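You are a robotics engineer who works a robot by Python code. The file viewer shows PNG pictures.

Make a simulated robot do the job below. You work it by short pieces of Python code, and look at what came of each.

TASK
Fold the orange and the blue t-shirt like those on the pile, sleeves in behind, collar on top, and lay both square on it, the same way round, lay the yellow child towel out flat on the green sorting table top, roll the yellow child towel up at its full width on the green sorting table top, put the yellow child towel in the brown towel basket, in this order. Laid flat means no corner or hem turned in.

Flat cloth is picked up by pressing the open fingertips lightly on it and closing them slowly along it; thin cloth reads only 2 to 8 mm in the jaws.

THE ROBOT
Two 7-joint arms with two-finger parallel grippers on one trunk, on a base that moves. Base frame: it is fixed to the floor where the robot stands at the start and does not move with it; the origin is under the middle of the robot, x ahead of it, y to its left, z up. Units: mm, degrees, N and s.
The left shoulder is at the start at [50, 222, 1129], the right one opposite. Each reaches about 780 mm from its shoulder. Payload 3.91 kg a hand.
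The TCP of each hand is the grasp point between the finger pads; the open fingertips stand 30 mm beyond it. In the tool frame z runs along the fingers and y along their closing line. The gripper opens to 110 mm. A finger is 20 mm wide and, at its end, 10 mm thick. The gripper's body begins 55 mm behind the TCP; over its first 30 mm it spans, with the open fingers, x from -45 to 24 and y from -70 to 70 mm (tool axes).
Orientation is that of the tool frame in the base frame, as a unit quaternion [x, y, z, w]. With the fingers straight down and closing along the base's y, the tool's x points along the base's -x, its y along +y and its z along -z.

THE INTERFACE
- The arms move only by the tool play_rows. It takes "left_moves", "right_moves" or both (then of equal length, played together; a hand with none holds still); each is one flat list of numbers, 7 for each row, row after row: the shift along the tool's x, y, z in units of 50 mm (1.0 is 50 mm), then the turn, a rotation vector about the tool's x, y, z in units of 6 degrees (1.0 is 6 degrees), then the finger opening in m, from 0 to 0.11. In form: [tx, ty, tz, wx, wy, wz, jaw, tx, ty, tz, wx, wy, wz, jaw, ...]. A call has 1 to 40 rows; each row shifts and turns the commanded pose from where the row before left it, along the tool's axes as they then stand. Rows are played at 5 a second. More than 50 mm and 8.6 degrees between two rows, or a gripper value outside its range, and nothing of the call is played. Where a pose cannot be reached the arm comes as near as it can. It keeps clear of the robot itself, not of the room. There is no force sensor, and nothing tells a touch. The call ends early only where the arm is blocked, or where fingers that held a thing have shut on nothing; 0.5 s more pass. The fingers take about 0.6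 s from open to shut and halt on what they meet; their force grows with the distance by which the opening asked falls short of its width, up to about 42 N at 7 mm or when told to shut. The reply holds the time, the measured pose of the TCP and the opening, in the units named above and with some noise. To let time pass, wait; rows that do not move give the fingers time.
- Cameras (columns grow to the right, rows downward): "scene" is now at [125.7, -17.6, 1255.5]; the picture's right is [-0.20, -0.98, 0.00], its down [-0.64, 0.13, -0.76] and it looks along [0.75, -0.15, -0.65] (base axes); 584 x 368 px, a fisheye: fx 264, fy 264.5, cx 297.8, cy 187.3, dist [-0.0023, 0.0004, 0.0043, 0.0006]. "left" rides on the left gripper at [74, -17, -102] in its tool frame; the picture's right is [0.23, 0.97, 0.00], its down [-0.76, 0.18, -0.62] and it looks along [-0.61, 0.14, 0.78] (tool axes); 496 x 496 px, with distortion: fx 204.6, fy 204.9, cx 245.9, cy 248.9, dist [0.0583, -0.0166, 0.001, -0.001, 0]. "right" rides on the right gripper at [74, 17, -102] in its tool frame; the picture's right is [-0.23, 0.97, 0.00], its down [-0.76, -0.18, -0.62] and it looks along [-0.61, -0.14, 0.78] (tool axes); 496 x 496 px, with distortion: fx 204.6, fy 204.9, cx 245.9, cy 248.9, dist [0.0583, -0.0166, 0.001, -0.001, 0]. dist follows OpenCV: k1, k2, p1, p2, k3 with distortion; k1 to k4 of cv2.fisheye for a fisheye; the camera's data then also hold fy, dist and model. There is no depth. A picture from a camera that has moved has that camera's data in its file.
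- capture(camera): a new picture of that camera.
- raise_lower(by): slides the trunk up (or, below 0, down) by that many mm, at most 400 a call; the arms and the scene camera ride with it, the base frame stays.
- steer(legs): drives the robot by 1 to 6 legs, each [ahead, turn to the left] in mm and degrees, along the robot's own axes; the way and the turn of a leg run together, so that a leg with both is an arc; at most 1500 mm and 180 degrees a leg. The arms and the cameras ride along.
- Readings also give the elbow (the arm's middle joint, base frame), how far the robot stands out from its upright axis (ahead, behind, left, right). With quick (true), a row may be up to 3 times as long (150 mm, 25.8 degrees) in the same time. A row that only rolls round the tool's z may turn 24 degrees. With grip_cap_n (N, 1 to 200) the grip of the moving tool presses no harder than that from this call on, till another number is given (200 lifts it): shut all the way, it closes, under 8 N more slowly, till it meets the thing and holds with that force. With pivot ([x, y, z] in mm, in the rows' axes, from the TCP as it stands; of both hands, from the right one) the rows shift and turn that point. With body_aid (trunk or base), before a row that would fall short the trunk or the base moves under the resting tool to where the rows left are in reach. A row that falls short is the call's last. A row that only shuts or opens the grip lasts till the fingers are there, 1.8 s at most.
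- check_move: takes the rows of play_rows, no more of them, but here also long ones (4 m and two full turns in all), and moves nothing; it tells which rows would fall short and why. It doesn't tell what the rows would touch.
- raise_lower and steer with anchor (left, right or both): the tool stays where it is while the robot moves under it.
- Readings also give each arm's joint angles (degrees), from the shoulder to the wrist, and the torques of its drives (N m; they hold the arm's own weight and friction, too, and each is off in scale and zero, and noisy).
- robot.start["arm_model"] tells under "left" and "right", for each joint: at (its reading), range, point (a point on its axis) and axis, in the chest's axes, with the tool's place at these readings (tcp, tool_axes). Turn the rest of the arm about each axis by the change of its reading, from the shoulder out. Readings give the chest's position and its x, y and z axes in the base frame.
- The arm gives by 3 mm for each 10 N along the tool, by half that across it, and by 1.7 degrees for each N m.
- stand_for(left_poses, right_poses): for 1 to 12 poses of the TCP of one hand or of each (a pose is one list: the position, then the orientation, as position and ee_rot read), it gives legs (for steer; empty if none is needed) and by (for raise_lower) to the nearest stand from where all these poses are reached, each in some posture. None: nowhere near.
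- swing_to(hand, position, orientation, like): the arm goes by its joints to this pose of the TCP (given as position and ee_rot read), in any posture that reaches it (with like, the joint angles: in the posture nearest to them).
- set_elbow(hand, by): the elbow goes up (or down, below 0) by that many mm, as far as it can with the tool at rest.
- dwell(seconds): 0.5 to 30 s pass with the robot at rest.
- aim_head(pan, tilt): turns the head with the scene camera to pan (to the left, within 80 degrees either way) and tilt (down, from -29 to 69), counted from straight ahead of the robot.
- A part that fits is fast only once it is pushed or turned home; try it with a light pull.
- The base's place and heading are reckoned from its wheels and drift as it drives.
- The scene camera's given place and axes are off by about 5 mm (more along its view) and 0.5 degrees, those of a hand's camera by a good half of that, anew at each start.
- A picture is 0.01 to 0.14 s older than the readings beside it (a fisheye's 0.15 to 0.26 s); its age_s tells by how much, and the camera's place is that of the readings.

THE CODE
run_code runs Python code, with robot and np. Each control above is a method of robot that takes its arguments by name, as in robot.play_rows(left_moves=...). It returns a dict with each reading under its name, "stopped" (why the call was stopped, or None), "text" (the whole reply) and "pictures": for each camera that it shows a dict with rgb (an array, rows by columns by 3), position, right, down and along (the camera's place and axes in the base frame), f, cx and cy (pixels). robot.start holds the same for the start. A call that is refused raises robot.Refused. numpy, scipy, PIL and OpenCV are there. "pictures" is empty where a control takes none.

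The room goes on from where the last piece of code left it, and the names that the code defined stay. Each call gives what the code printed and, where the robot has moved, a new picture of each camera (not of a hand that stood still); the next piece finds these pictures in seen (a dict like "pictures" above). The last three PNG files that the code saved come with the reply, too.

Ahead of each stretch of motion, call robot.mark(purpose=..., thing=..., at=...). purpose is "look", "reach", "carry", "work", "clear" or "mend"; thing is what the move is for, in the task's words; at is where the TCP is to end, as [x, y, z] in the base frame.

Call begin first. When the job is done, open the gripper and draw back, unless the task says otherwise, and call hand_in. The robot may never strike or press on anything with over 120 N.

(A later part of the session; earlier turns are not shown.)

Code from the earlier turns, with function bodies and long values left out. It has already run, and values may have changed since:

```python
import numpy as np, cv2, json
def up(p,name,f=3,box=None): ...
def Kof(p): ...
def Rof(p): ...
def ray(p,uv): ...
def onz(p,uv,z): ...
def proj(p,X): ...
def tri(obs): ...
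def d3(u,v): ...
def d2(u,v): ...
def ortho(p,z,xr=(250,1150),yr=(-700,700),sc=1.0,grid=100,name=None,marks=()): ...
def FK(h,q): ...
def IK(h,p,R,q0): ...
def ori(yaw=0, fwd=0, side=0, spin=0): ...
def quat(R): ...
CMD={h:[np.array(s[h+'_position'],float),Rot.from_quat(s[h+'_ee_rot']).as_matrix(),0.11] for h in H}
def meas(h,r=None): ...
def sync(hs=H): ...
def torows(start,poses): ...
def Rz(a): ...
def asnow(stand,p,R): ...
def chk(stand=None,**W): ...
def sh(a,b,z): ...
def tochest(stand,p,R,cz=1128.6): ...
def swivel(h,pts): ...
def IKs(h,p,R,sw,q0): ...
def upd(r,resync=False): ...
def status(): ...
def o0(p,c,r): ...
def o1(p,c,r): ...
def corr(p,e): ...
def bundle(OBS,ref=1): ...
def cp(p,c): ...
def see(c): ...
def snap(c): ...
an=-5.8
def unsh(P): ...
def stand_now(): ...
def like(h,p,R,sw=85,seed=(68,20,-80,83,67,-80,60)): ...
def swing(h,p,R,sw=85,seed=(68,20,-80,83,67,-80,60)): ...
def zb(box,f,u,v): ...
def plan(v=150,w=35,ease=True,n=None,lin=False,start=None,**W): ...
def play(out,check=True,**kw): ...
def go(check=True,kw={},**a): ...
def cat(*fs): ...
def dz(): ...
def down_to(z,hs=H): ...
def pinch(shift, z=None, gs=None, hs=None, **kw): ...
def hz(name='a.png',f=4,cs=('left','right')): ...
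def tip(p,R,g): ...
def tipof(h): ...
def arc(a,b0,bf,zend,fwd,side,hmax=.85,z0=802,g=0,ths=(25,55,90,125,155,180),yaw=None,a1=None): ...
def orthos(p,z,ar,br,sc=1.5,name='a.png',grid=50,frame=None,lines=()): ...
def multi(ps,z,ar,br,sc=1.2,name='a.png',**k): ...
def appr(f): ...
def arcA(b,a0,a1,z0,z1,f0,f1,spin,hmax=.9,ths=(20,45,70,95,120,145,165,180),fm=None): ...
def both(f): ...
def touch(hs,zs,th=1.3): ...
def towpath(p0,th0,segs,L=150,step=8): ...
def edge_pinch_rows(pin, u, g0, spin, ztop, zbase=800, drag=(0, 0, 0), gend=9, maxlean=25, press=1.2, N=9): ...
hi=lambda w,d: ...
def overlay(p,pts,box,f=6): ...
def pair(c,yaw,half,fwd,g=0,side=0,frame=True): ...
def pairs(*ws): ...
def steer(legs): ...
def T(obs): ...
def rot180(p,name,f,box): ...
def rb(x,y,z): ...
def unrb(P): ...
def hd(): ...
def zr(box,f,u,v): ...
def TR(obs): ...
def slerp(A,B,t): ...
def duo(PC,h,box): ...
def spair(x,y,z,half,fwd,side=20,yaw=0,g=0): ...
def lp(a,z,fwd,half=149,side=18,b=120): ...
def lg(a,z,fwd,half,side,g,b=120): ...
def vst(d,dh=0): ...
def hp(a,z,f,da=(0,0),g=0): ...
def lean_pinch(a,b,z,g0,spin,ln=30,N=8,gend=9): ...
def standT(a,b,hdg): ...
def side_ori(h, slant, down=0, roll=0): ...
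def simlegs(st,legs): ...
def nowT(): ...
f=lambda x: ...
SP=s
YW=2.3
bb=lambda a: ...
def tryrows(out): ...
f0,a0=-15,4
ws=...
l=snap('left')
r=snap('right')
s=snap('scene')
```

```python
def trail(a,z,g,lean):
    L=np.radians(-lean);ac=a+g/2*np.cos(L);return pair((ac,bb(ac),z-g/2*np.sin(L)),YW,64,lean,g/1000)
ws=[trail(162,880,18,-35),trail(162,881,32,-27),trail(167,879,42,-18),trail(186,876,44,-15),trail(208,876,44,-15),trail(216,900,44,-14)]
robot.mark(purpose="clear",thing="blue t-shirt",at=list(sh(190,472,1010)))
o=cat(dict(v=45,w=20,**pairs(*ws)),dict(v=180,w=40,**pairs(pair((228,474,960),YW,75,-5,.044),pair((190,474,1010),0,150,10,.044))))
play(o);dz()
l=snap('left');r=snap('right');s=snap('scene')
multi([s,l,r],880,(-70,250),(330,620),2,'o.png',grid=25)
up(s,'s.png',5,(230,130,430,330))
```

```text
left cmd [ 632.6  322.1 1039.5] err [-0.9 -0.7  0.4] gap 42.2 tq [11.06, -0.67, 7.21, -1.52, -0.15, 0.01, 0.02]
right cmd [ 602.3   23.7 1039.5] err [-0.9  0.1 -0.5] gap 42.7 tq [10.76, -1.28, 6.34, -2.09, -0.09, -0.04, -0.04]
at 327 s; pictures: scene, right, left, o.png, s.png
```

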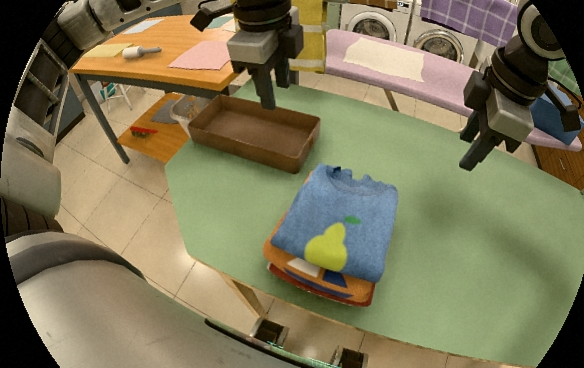

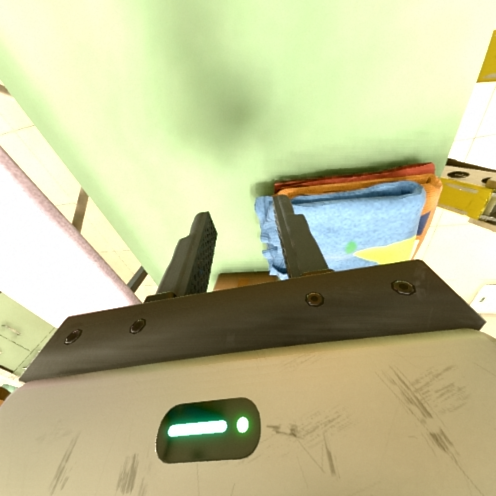

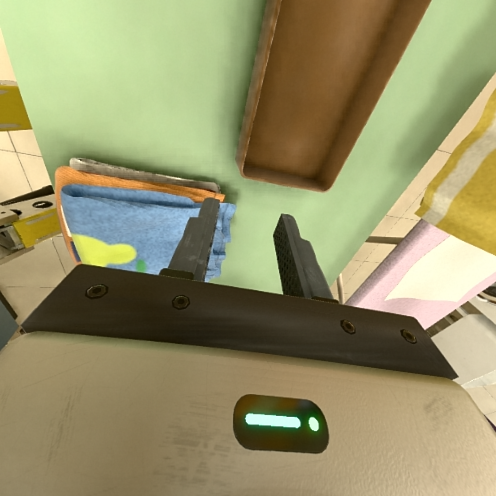

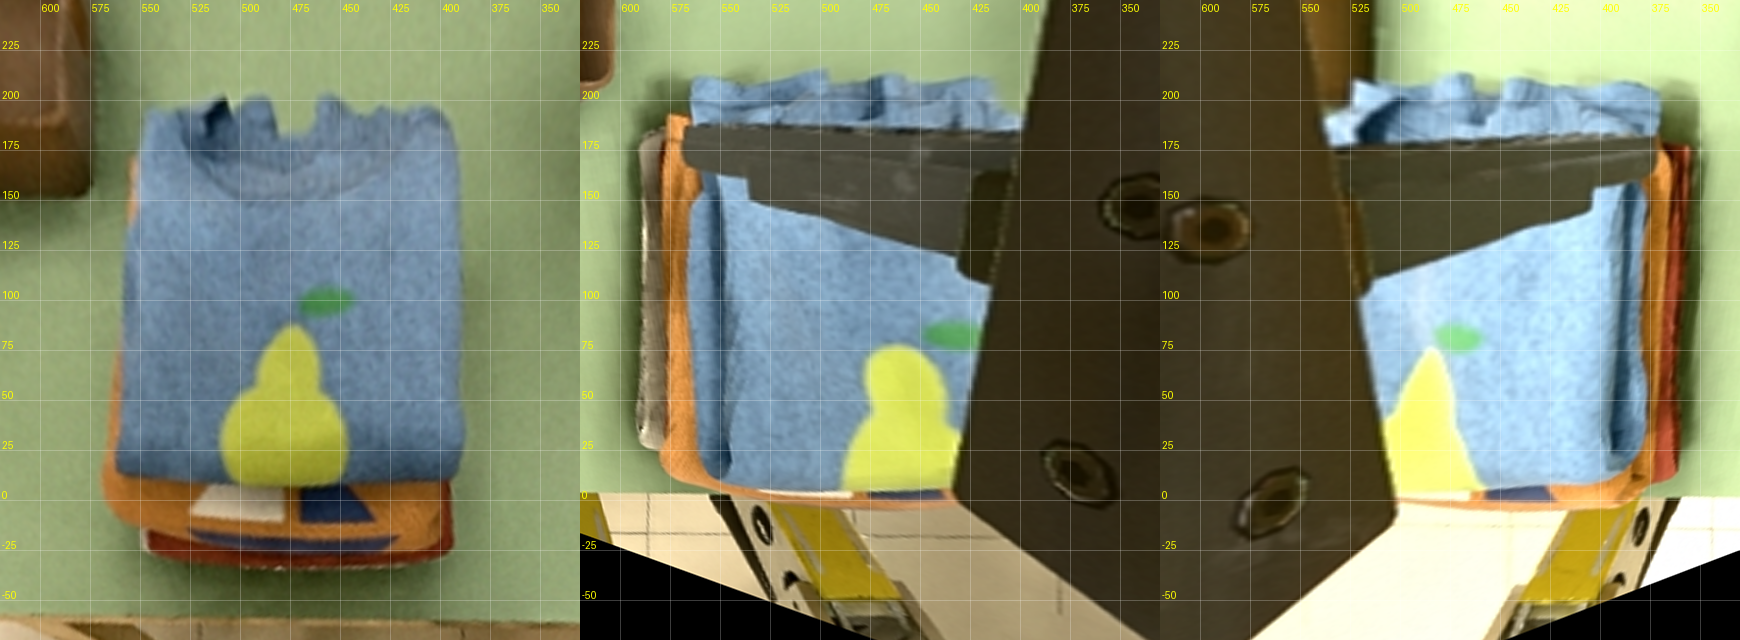

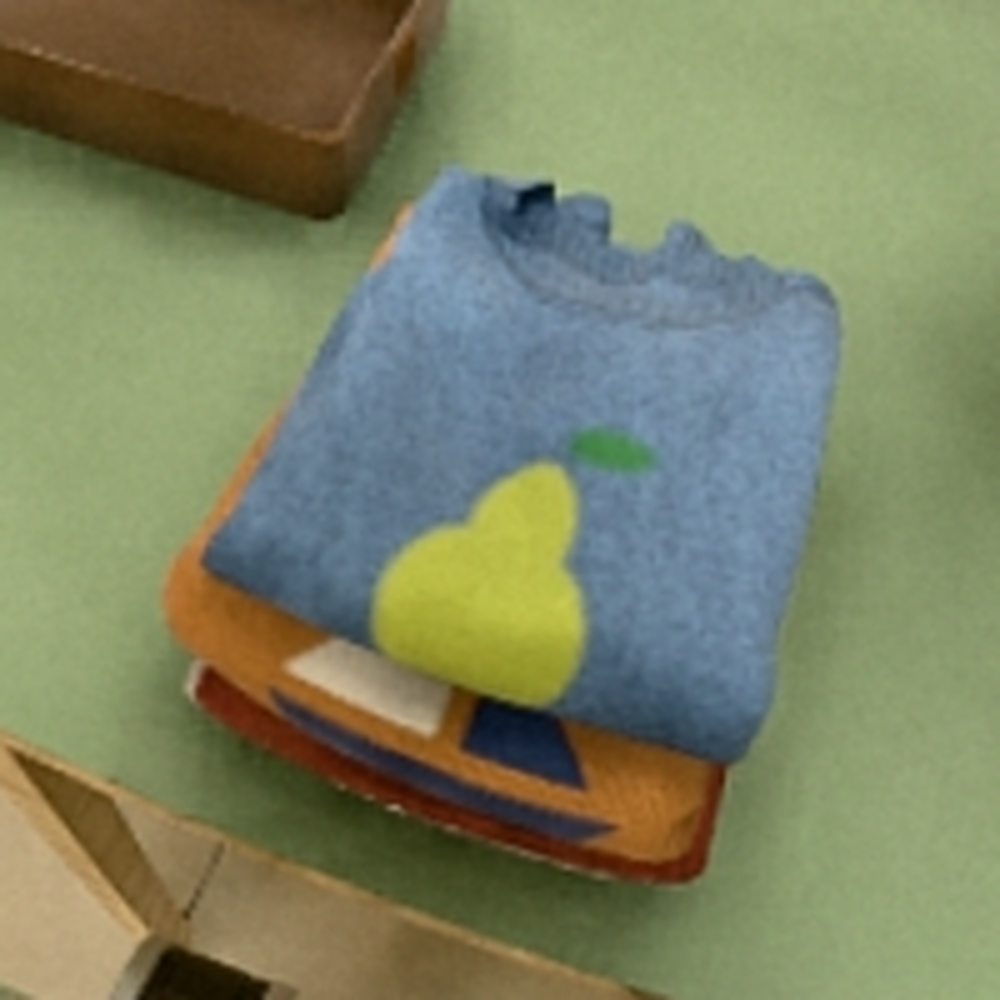

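```python
print(unsh(l['position']),unsh(r['position']),unsh(s['position']))
up(l,'l.png',5,(40,140,260,290));up(r,'r.png',5,(235,140,455,290));up(SP,'sp.png',5,(230,130,430,330))
```

```text
[ 147.5  695.3 1138.1] [ 148.3  251.4 1134.5] [-128.7  461.9 1239.4]
at 327 s; pictures: l.png, r.png, sp.png
```

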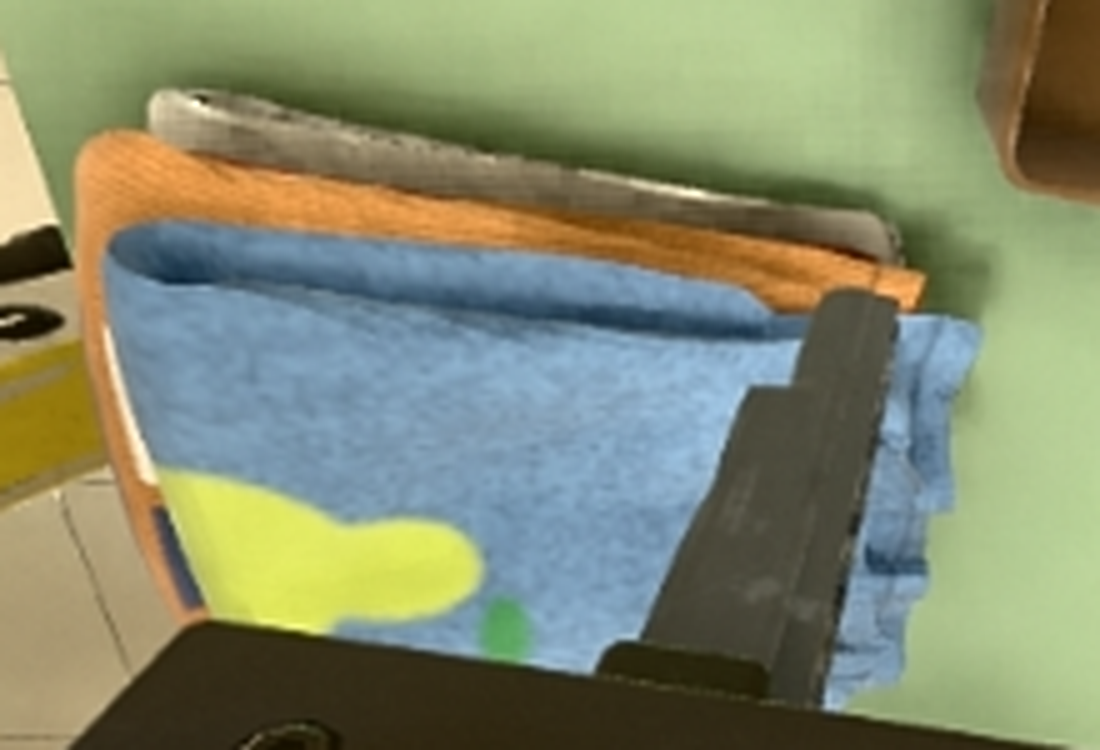

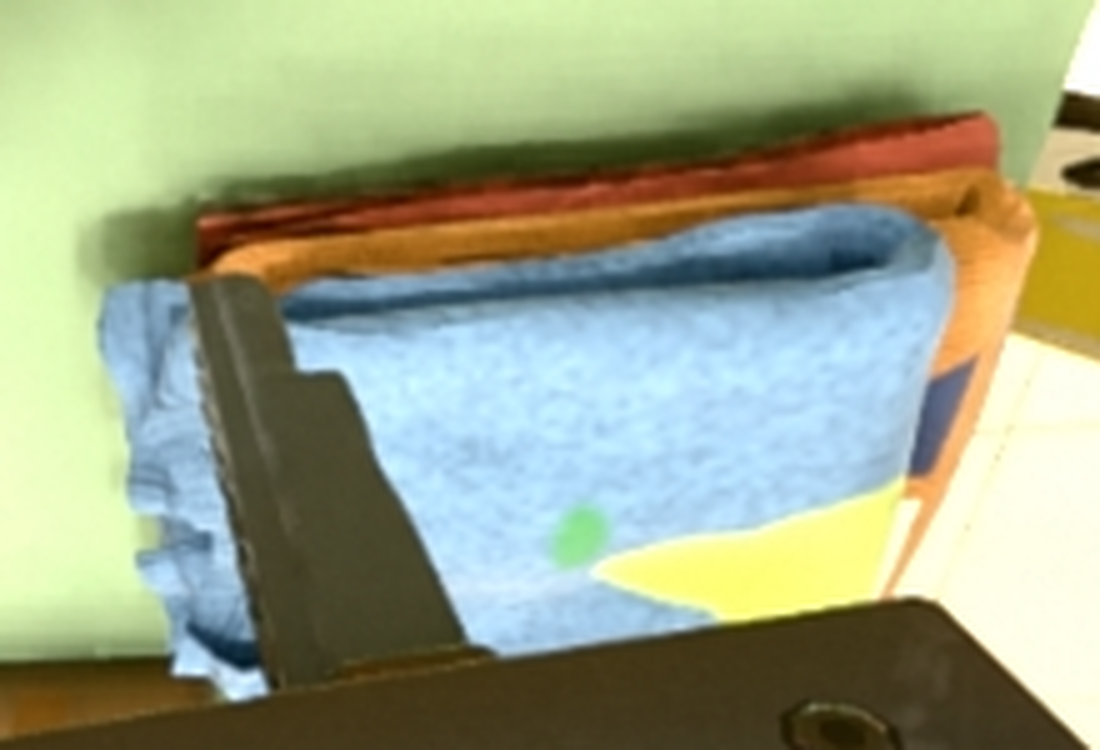

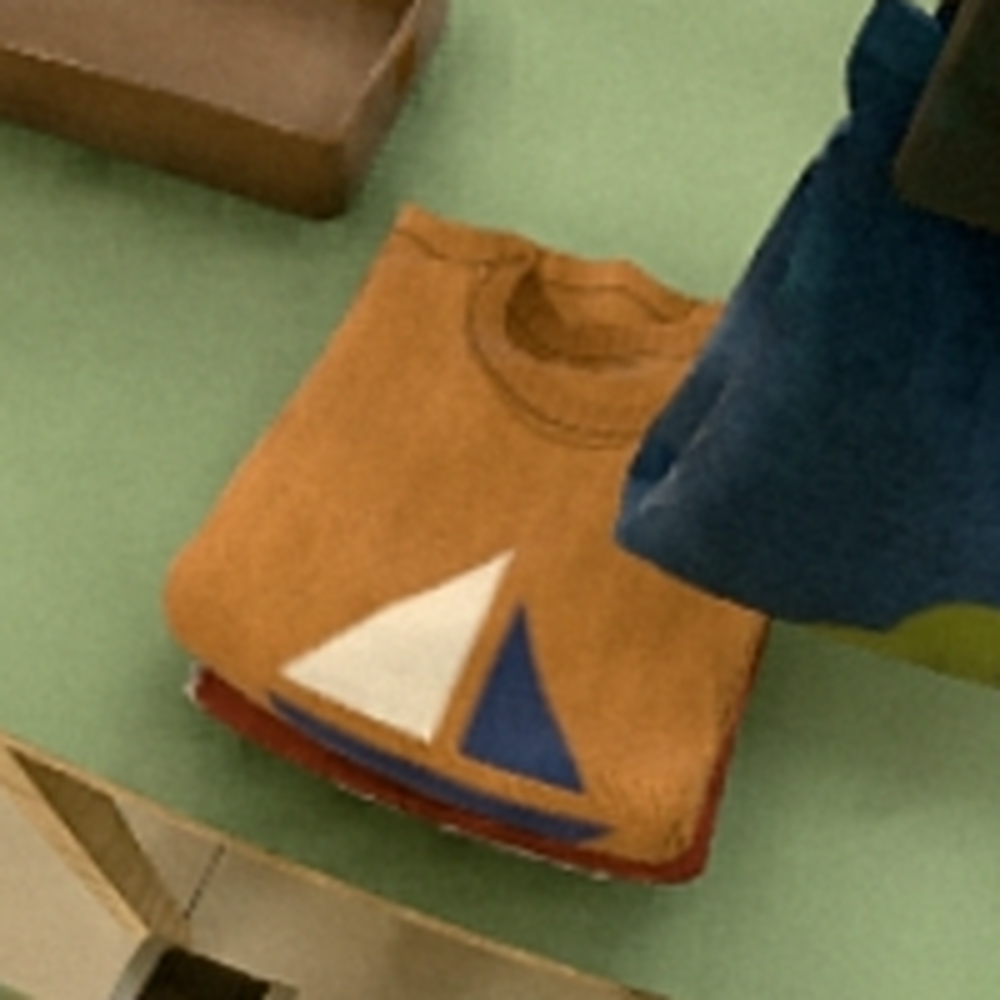

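```python
Lb=(40,140);Rb=(235,140);Sb=(230,130)
def onb(p,uv,b):
    o=unsh(p['position']);q=unsh(onz(p,uv,800));t=(b-o[1])/(q[1]-o[1]);return (o+t*(q-o)).round(0)
print('orange far L',T([(l,zb(Lb,5,922,272)),(SP,zb(Sb,5,408,207))]))
print('blue far L',T([(l,zb(Lb,5,978,325)),(s,zb(Sb,5,448,168))]),'blue far R',T([(r,zb(Rb,5,103,292)),(s,zb(Sb,5,836,292))]))
print('pear top',T([(l,zb(Lb,5,484,568)),(s,zb(Sb,5,550,462))]),'leaf',T([(l,zb(Lb,5,506,632)),(r,zb(Rb,5,582,537)),(s,zb(Sb,5,613,450))]))
for n,uv,b in [('grey near',(148,115),556),('grey far',(895,235),556),('orange near',(76,175),568),('blue near',(103,255),560),('blue far',(978,325),556)]: print('L',n,onb(l,zb(Lb,5,*uv),b))
for n,uv,b in [('red near',(998,130),385),('red far',(196,220),385),('orange near',(1036,220),400),('blue near',(950,250),395),('blue far',(103,292),392)]: print('R',n,onb(r,zb(Rb,5,*uv),b))
```

```text
orange far L (array([197.7, 561.7, 846.7]), [0.2, 0.2])
blue far L (array([215.9, 551.5, 855.3]), [0.5, 0.5]) blue far R (array([214.3, 388.7, 851.4]), [4.1, 4.1])
pear top (array([ 81.1, 473.5, 893. ]), [1.2, 1.2]) leaf (array([ 86.6, 455.3, 900. ]), [1.5, 1.8, 2.0])
L grey near [ -5. 556. 814.]
L grey far [193. 556. 810.]
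L orange near [  9. 568. 879.]
L blue near [ 19. 560. 898.]
L blue far [214. 556. 865.]
R red near [-12. 385. 838.]
R red far [186. 385. 809.]
R orange near [-15. 400. 858.]
R blue near [ 10. 395. 876.]
R blue far [215. 392. 837.]
at 327 s; pictures: none, as the robot has not moved
```

```python
def sidep(aL,bL,zL,aR,bR,zR,lam,g):
    return tip(sh(aL,bL,zL),ori(an,0,-lam,-90),g),tip(sh(aR,bR,zR),ori(an,0,lam,90),g)
ws=[sidep(90,625,965,90,330,960,30,.036),sidep(20,600,912,18,355,902,55,.032)]
o=plan(v=160,w=45,**pairs(*ws));print(tryrows(o))
print(chk(**pairs(*ws,sidep(20,555,890,18,400,880,55,.032),sidep(-8,555,890,-10,400,880,55,.0))))
```

```text
every row is in reach
right hand would fall short: row 4 (row 4: joint 4 at its end (1 is at the shoulder); short by 10.0 mm and 0.0 degrees; the last pose is in reach with the trunk moved by 50.0 mm; with body_aid the robot looks for a place from which the rows are in reach)
at 327 s; pictures: scene
```

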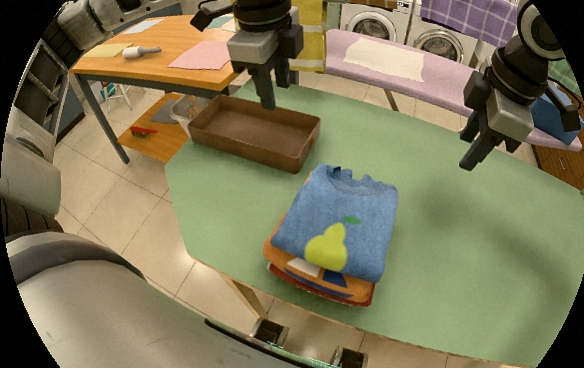

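```python
def sidep(aL,bL,zL,aR,bR,zR,lam,g,yw=7):
    return tip(sh(aL,bL,zL),ori(an-yw,0,-lam,-90),g),tip(sh(aR,bR,zR),ori(an+yw,0,lam,90),g)
ws=[sidep(90,622,968,90,330,960,30,.036,3),sidep(22,598,914,20,357,904,58,.032)]
t=chk(**pairs(*ws,sidep(20,555,890,18,400,885,58,.032),sidep(-12,555,892,-14,400,887,58,.0)));print(t)
assert 'every row' in t
robot.mark(purpose="mend",thing="blue t-shirt",at=list(sh(22,598,914)))
go(v=160,w=45,**pairs(*ws));dz()
l2=snap('left');r2=snap('right');s2=snap('scene')
rot180(l2,'l.png',4,(130,70,370,310));rot180(r2,'r.png',4,(126,70,366,310));up(s2,'s.png',4,(200,150,460,340))
print(unsh(l2['position']),unsh(r2['position']))
```

```text
every row is in reach
left cmd [473.7 337.5 929.9] err [-1.1  0.2  0.6] gap 32.2 tq [5.44, 3.15, 5.75, 1.52, 0.36, 0.01, 0.04]
right cmd [442.2  47.7 919.9] err [-0.9  1.2 -0.5] gap 32.6 tq [5.78, 1.8, 4.41, 2.3, 0.37, 0.21, 0.06]
[ 20.2 750.2 923.3] [ 18.1 207.9 910.5]
at 329 s; pictures: scene, right, left, l.png, r.png, s.png
```

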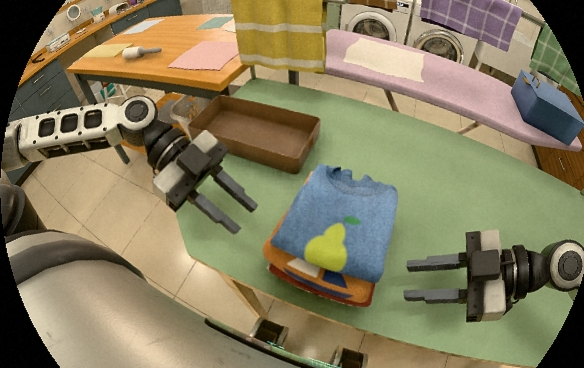

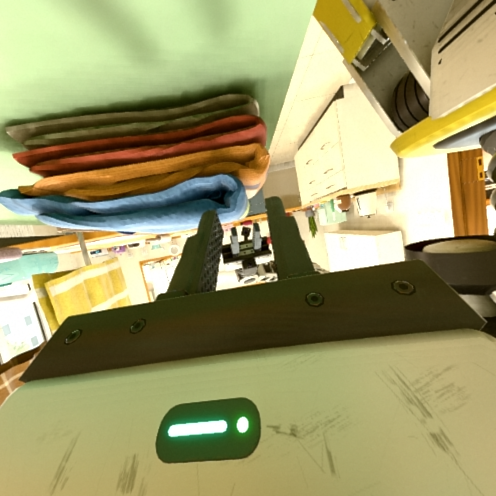

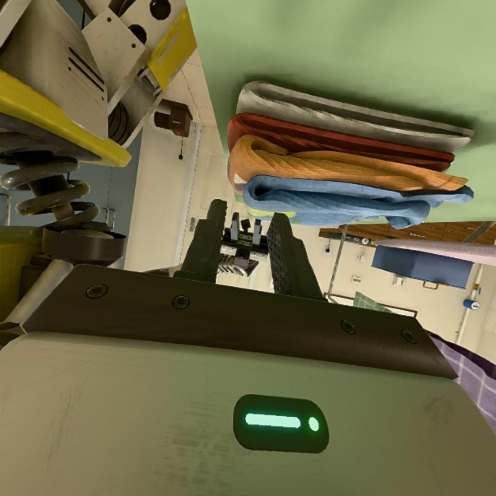

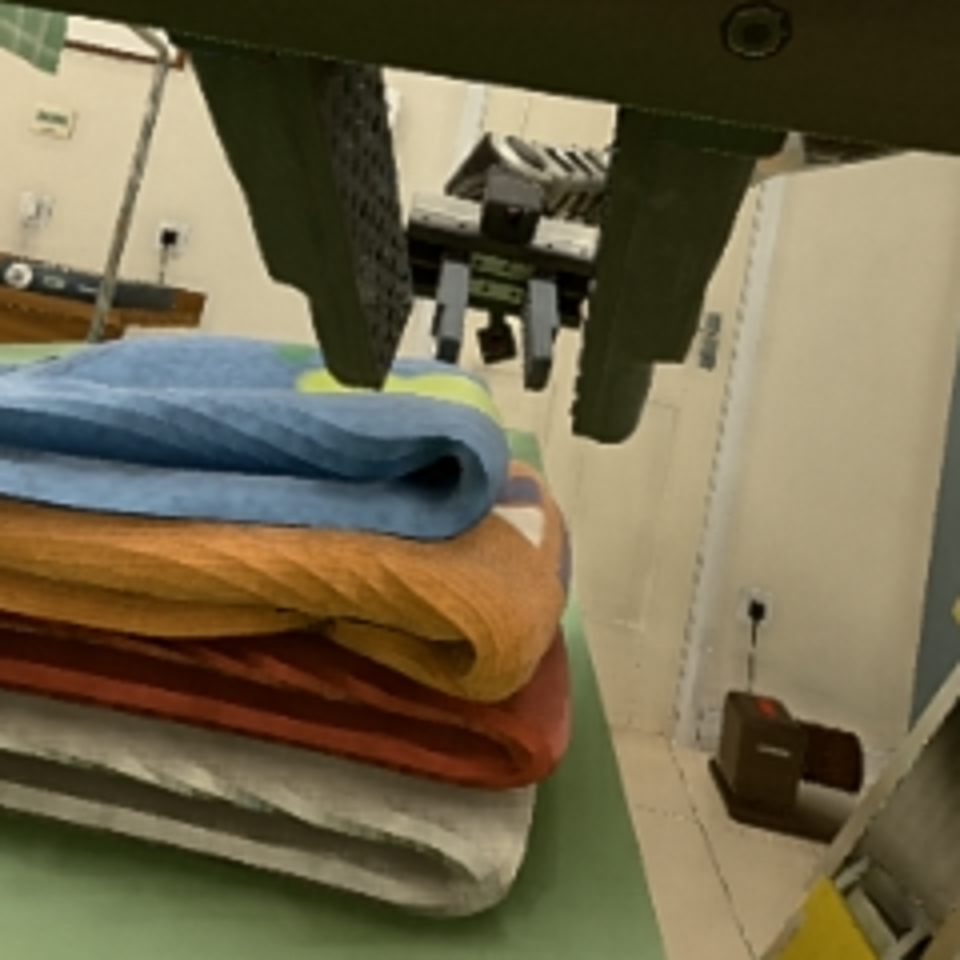

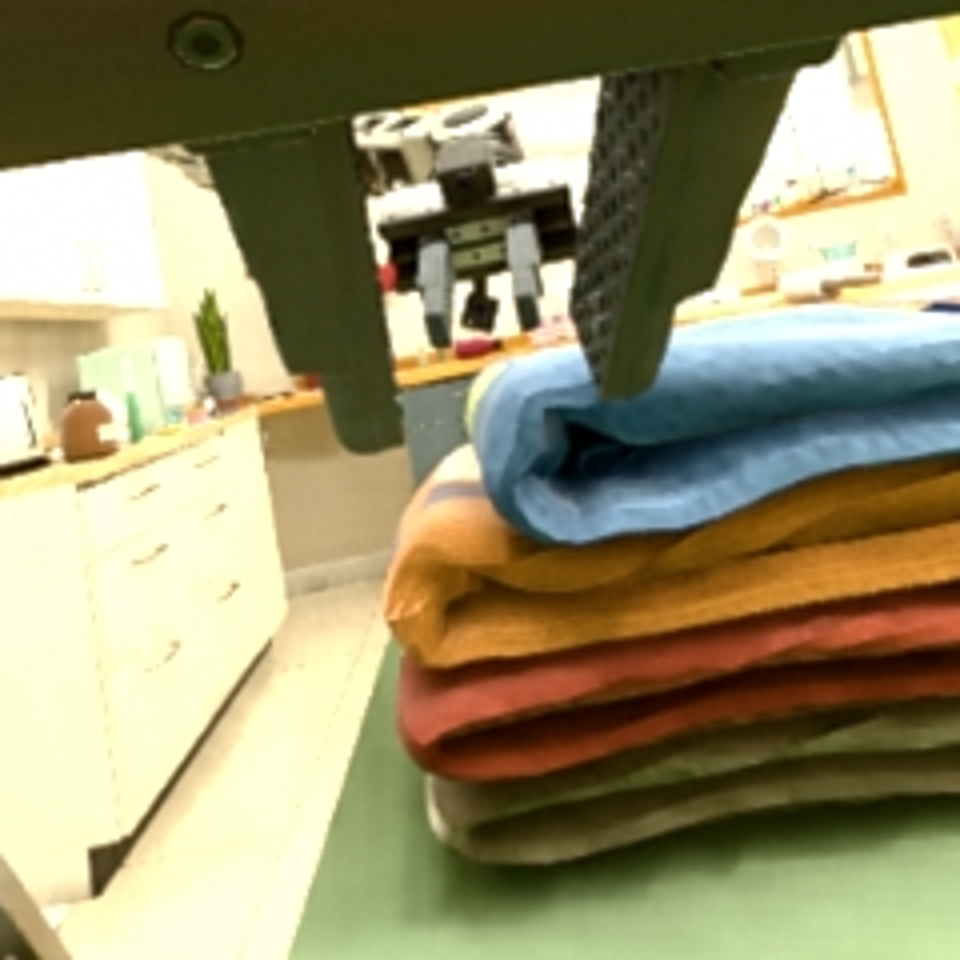

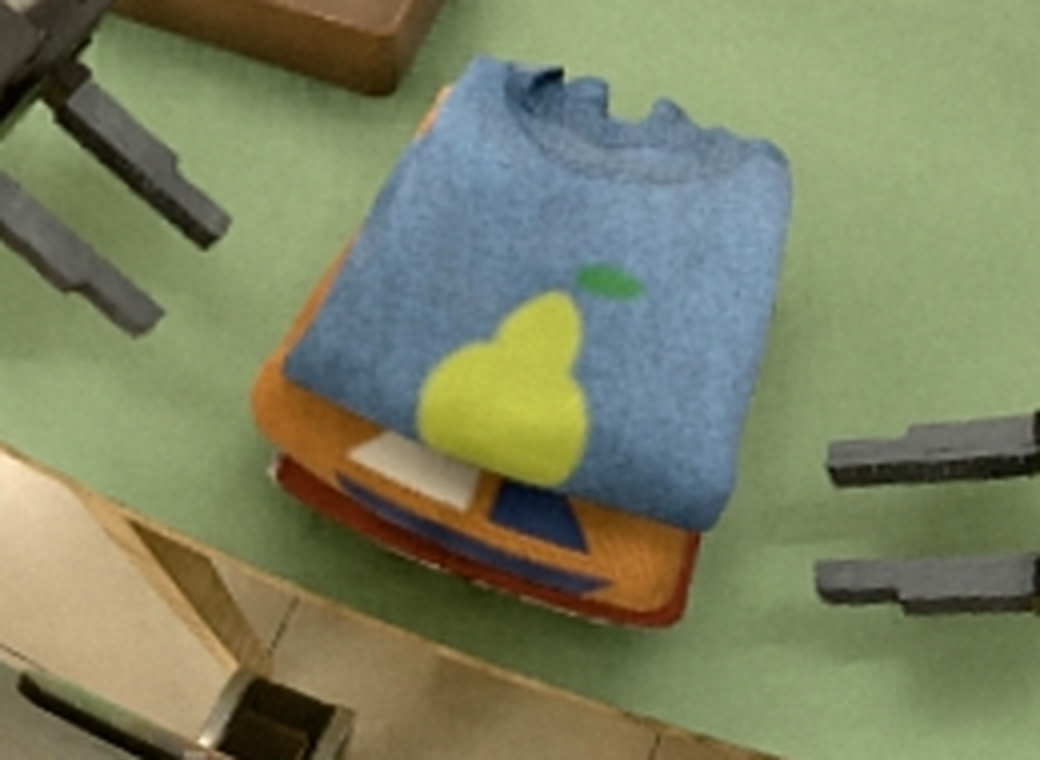

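```python
bl=(130,70,370,310);br=(126,70,366,310)
for n,uv in dict(wall_out=(497,465),wall_in=(474,468),ctr=(415,472),top=(420,395),top_in=(420,418),bot=(425,538)).items(): print('L',n,onb(l2,zr(bl,4,*uv),559))
for n,uv in dict(wall_out=(492,480),wall_in=(520,478),ctr=(585,470),top=(600,385),top_in=(600,412),bot=(570,543)).items(): print('R',n,onb(r2,zr(br,4,*uv),395))
Sb2=(200,150)
print(unsh(onz(s2,zb(Sb2,4,285,372),888)),unsh(onz(s2,zb(Sb2,4,315,320),895)),unsh(onz(s2,zb(Sb2,4,714,530),882)),unsh(onz(s2,zb(Sb2,4,735,485),880)))
print('tips seen',unsh(onz(s2,zb(Sb2,4,160,315),922)),unsh(onz(s2,zb(Sb2,4,816,565),912)))
```

```text
L wall_out [ 15. 559. 894.]
L wall_in [ 20. 559. 892.]
L ctr [ 33. 559. 888.]
L top [ 36. 559. 905.]
L top_in [ 35. 559. 900.]
L bot [ 28. 559. 875.]
R wall_out [ 14. 395. 876.]
R wall_in [ 20. 395. 876.]
R ctr [ 35. 395. 875.]
R top [ 42. 395. 892.]
R top_in [ 41. 395. 886.]
R bot [ 28. 395. 860.]
[ 11.7 557.9 888. ] [ 32.6 554.8 895. ] [ 11.9 391.4 882. ] [ 32.2 387.7 880. ]
tips seen [  0.4 597.9 922. ] [ -1.2 359.7 912. ]
at 329 s; pictures: none, as the robot has not moved
```

```python
robot.mark(purpose="mend",thing="blue t-shirt",at=list(sh(16,549,892)))
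ws=[sidep(17,580,891,17,370,876,60,.024),sidep(16,562,887,16,386,872,60,.022),sidep(15.5,548,892,15.5,400,878,60,.022)]
go(v=50,**pairs(*ws));dz()
l3=snap('left');r3=snap('right');s3=snap('scene')
rot180(l3,'l.png',4,(130,70,370,310));rot180(r3,'r.png',4,(126,70,366,310));up(s3,'s.png',4,(200,150,460,340))
```

```text
left cmd [462.3 289.  907. ] err [-0.2  0.1  0.6] gap 23.3 tq [6.26, 2.64, 5.69, 2.8, 0.29, 0.1, 0.04]
right cmd [442.1  90.4 893. ] err [-0.8  0.4 -0.2] gap 23.8 tq [6.5, 1.61, 4.29, 2.76, 0.29, 0.44, 0.07]
at 331 s; pictures: scene, right, left, l.png, r.png, s.png
```

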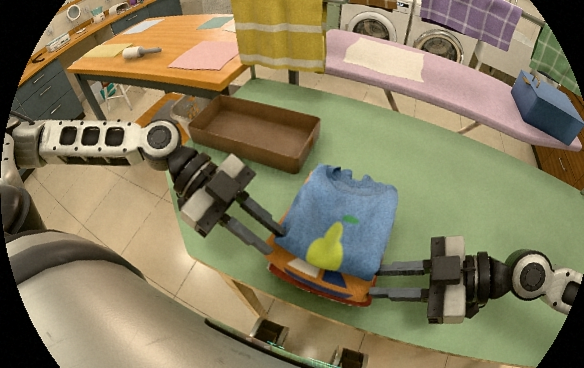

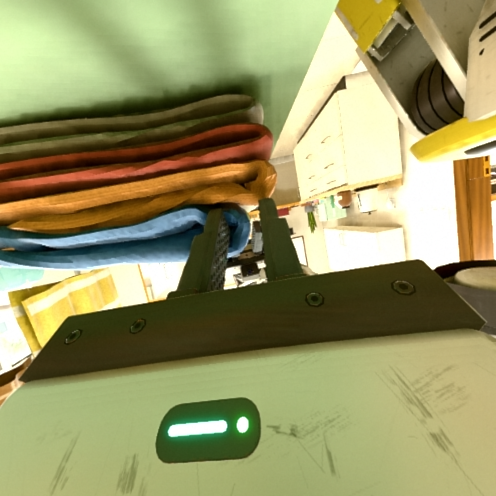

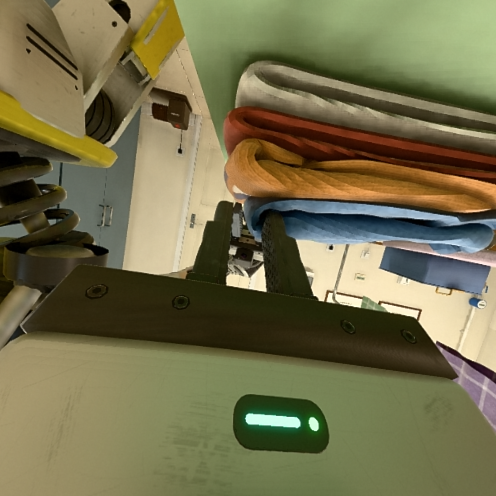

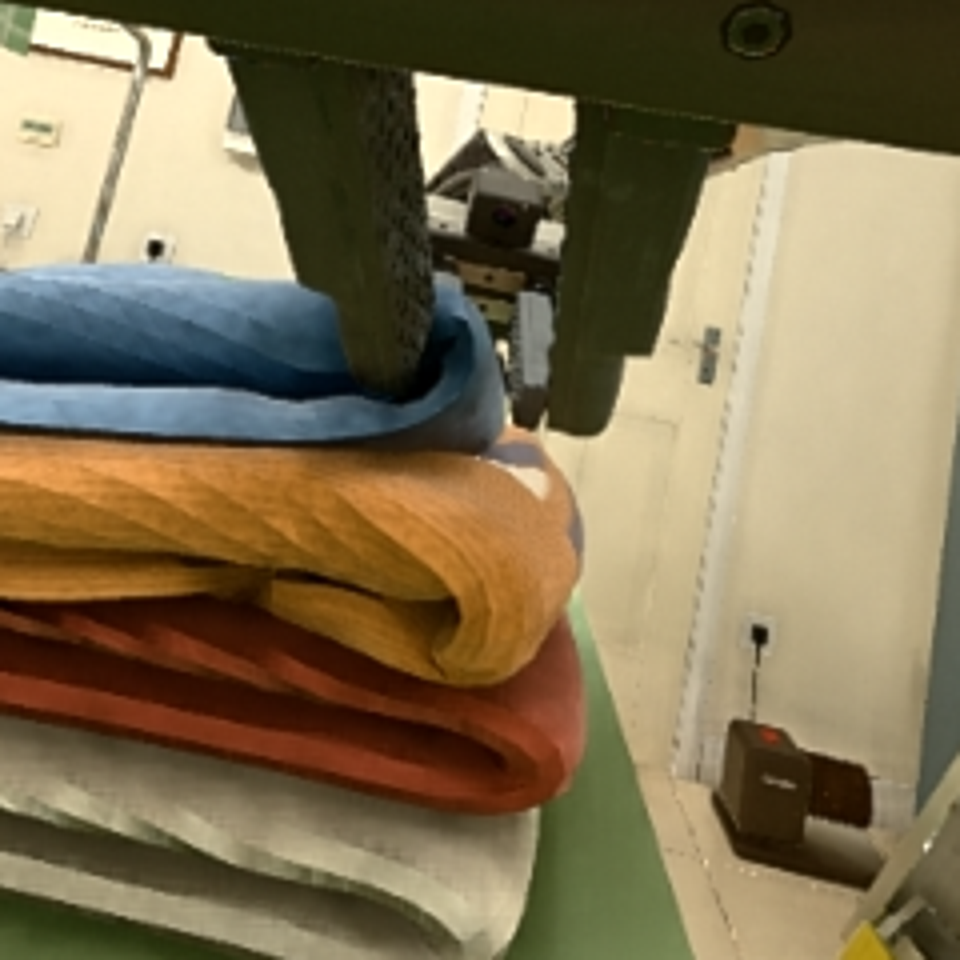

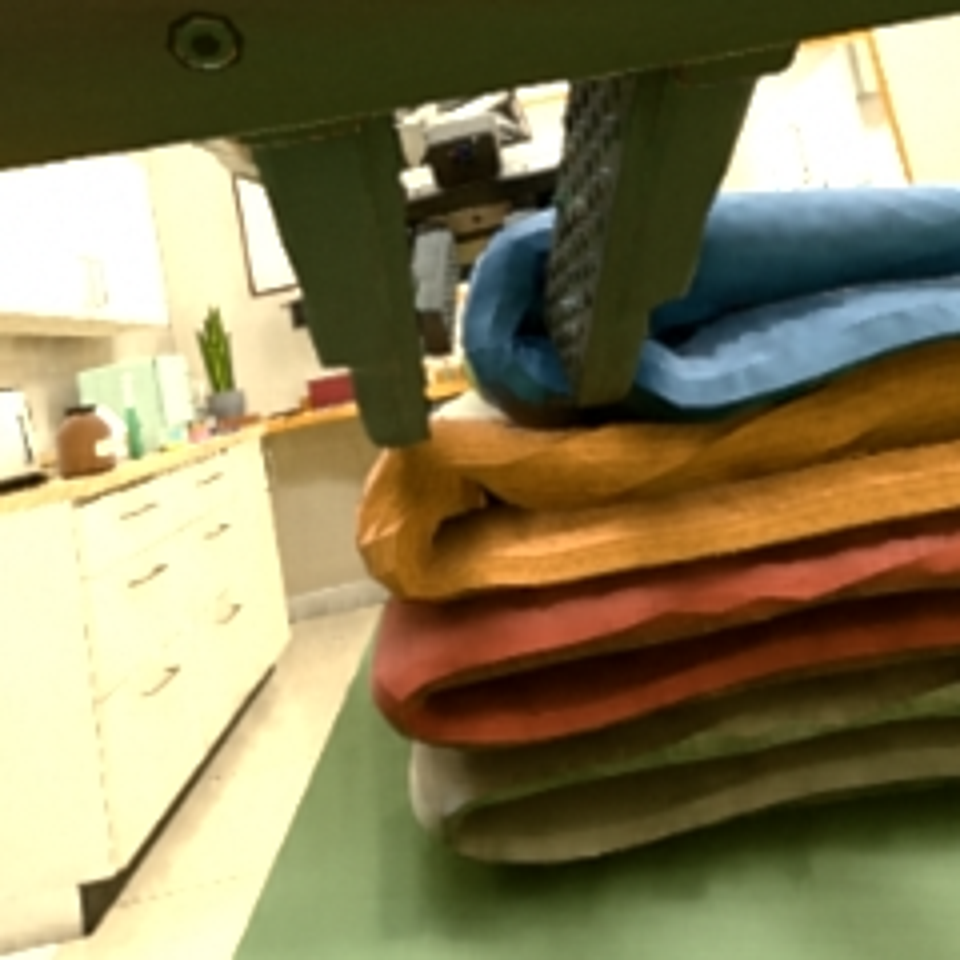

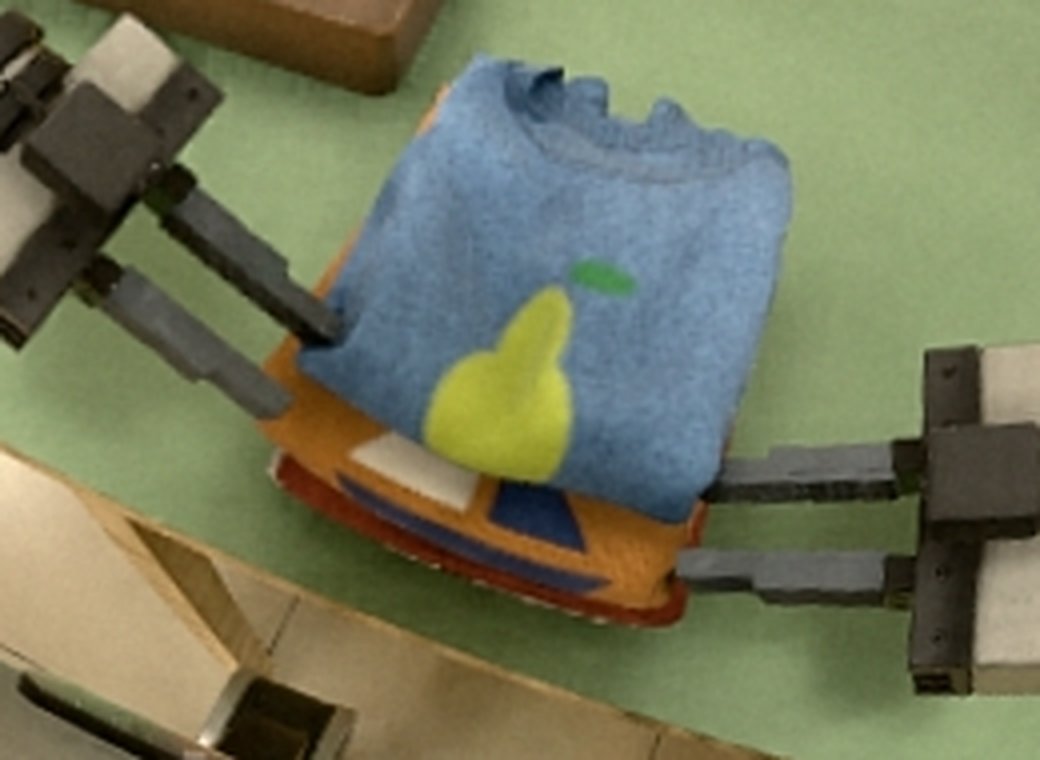

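```python
go(v=30,n=2,**pairs(sidep(15.5,546,894,15.5,405,883,60,.022)))
go(n=4,ease=False,**pairs(sidep(16,545,894,16,407,883,60,.006),sidep(16,545,894,16,407,883,60,0)))
go(n=1,**pairs(sidep(16,545,894,16,407,883,60,0)));dz()
l3=snap('left');r3=snap('right');s3=snap('scene')
rot180(l3,'l.png',4,(130,70,370,310));rot180(r3,'r.png',4,(126,70,366,310));up(s3,'s.png',4,(200,150,460,340))
```

```text
left cmd [462.5 285.9 909. ] err [-0.5  0.5  0.3] gap 1.9 tq [5.92, 2.4, 5.29, 2.69, 0.32, 0.03, 0.03]
right cmd [443.3  97.3 898. ] err [-0.9  0.5  0.2] gap 1.9 tq [6.2, 1.47, 4.7, 2.58, 0.31, 0.43, 0.05]
at 333 s; pictures: scene, right, left, l.png, r.png, s.png
```

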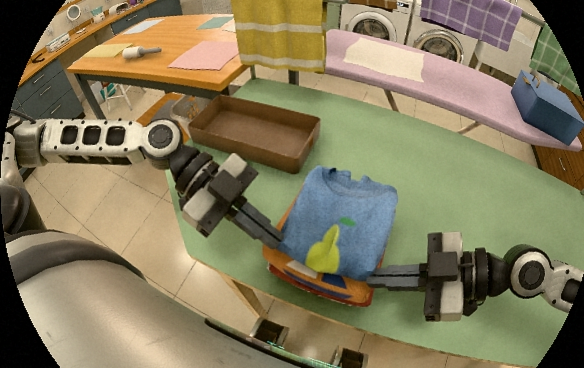

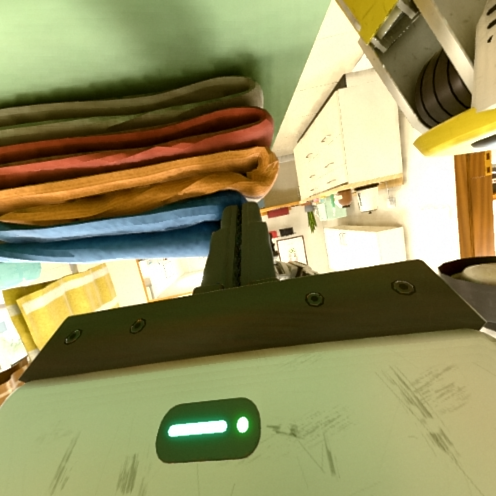

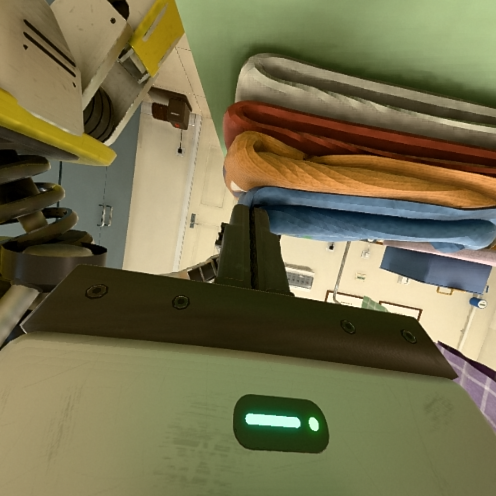

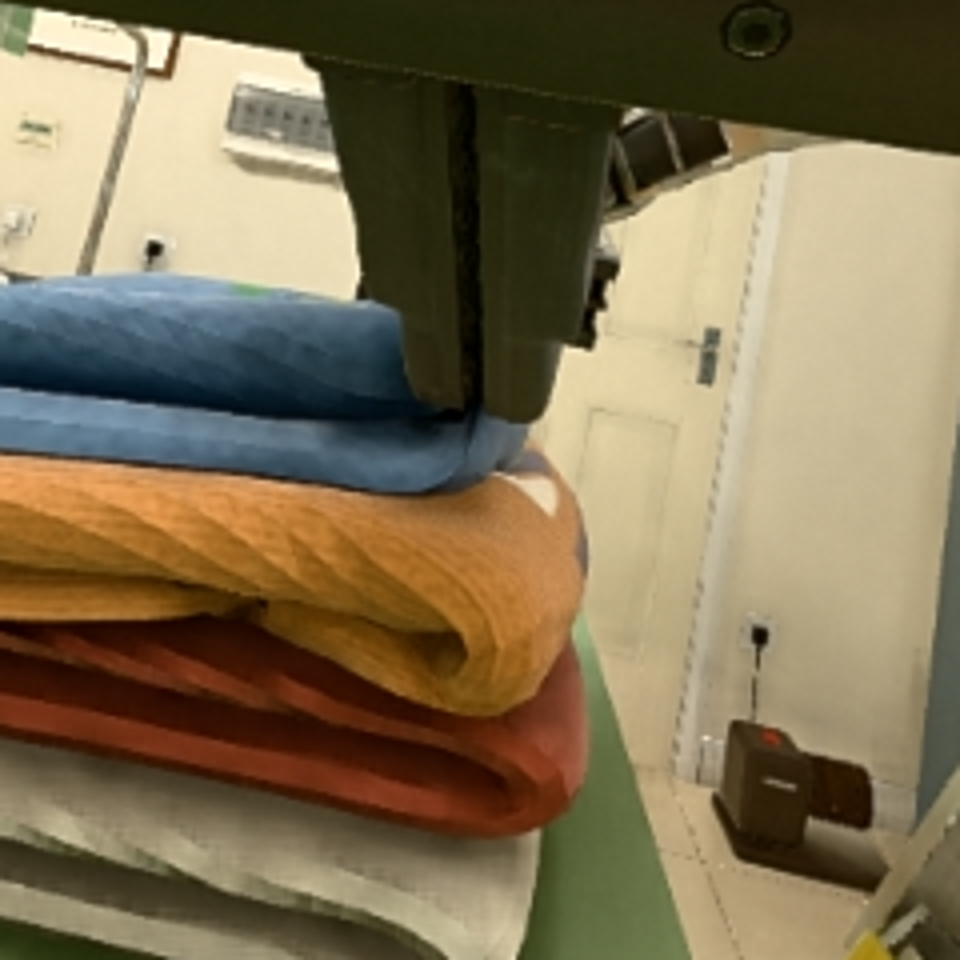

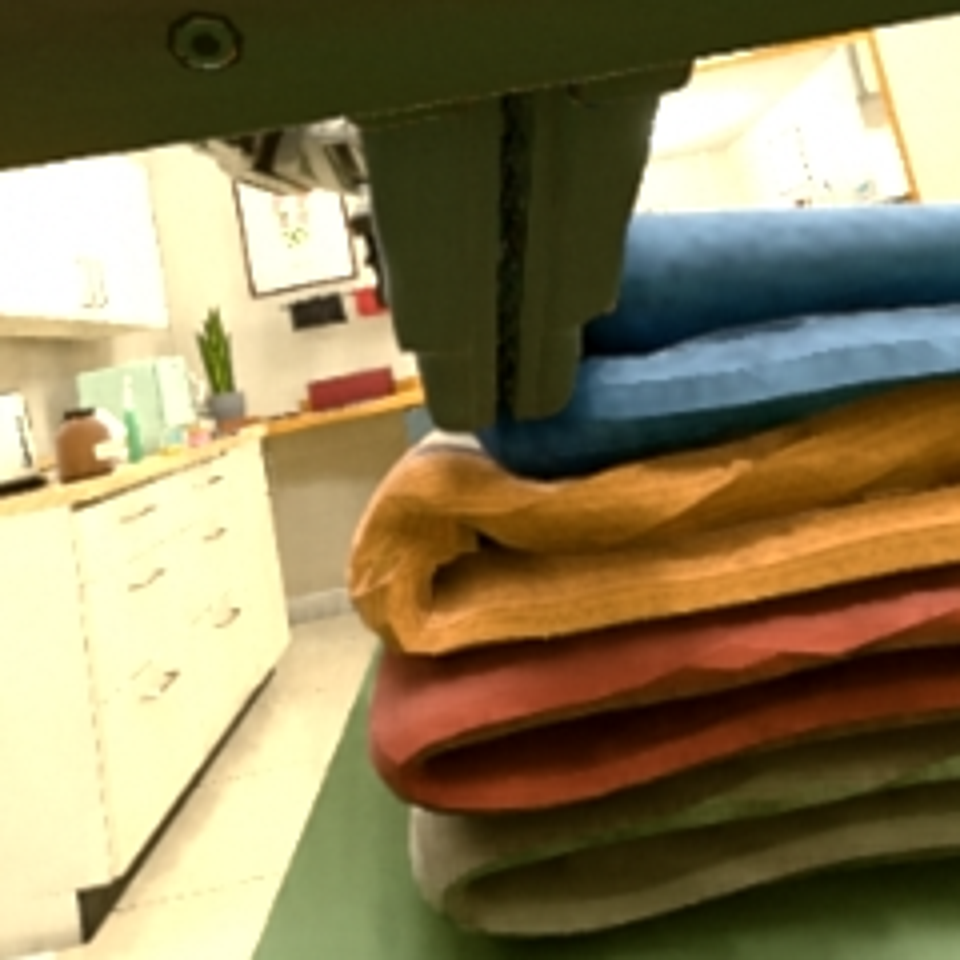

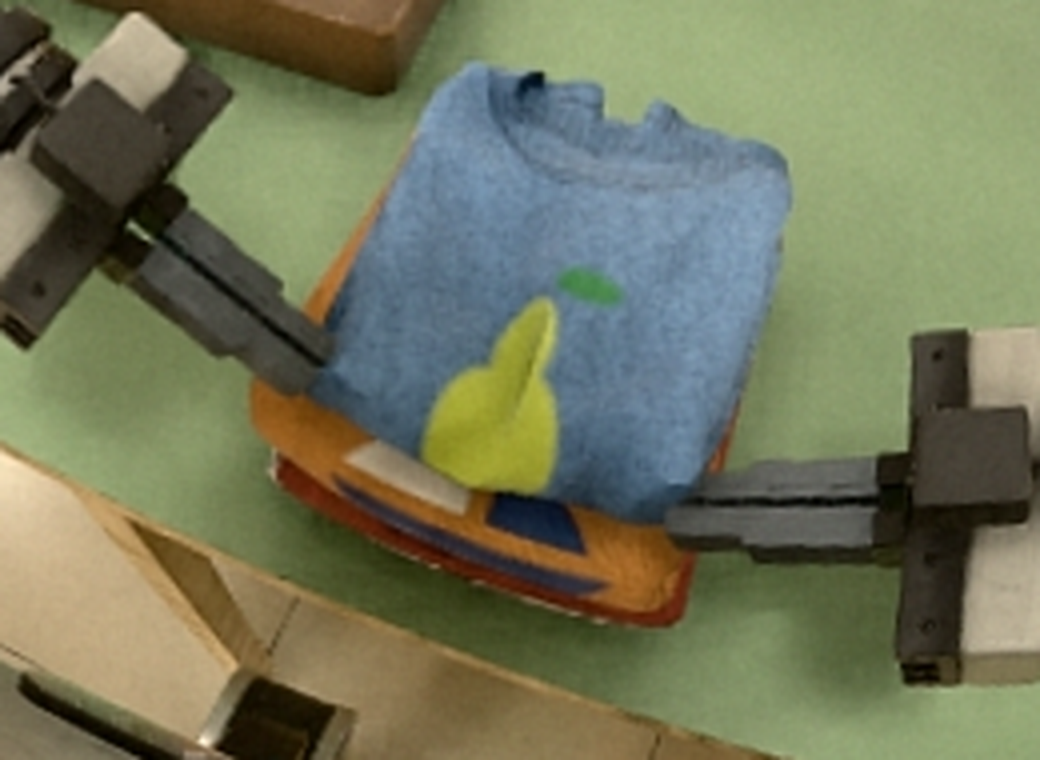

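```python
robot.mark(purpose="mend",thing="blue t-shirt",at=list(sh(-7,552,896)))
go(v=22,**pairs(sidep(12,551,898,12,399,889,60,0),sidep(-6,553,897,-6,397,888,60,0)));dz()
l3=snap('left');r3=snap('right');s3=snap('scene')
rot180(l3,'l.png',2.5,(130,40,496,310));rot180(r3,'r.png',2.5,(0,40,366,310));up(s3,'s.png',4,(200,150,460,340))
```

```text
left cmd [441.4 296.1 912. ] err [-0.8  0.3  0.9] gap 1.9 tq [4.78, 3.6, 4.9, 2.98, 0.31, -0.03, -0.01]
right cmd [420.4  89.6 903. ] err [-0.8  1.3 -0.1] gap 1.9 tq [4.88, 2.26, 3.91, 3.12, 0.3, 0.4, 0.03]
Traceback (most recent call last):
  File "code118", line 4, in <module>
    rot180(l3,'l.png',2.5,(130,40,496,310));rot180(r3,'r.png',2.5,(0,40,366,310));up(s3,'s.png',4,(200,150,460,340))
    ~~~~~~^^^^^^^^^^^^^^^^^^^^^^^^^^^^^^^^^
  File "code60", line 6, in rot180
    im=p['rgb'][box[1]:box[3],box[0]:box[2]];Image.fromarray(im[::-1,::-1].copy()).resize((im.shape[1]*f,im.shape[0]*f),Image.BICUBIC).save(name)
                                             ~~~~~~~~~~~~~~~~~~~~~~~~~~~~~~~~~~~~~~~~~~~~^^^^^^^^^^^^^^^^^^^^^^^^^^^^^^^^^^^^^^^^^^^^^
TypeError: 'float' object cannot be interpreted as an integer
at 335 s; pictures: scene, right, left
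```

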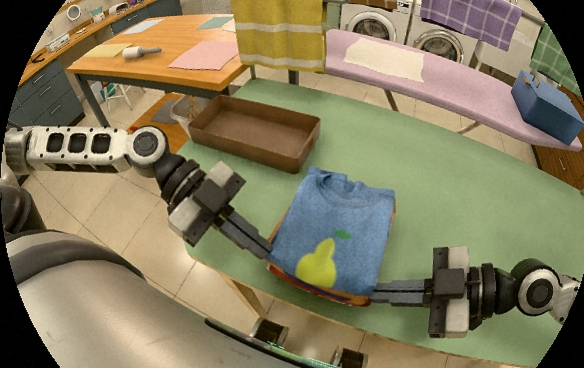

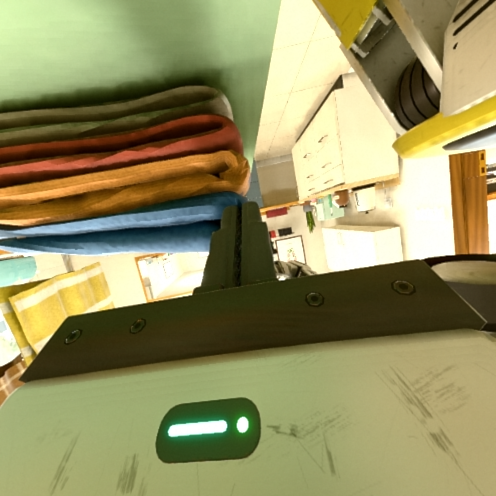

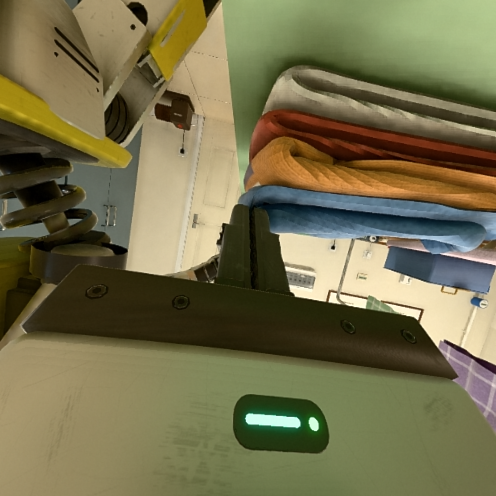

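```python
multi([s2,s3],875,(-70,250),(330,620),2.5,'o.png',grid=25);up(s3,'s.png',4,(200,150,460,340))
```

```text
at 335 s; pictures: o.png, s.png
```

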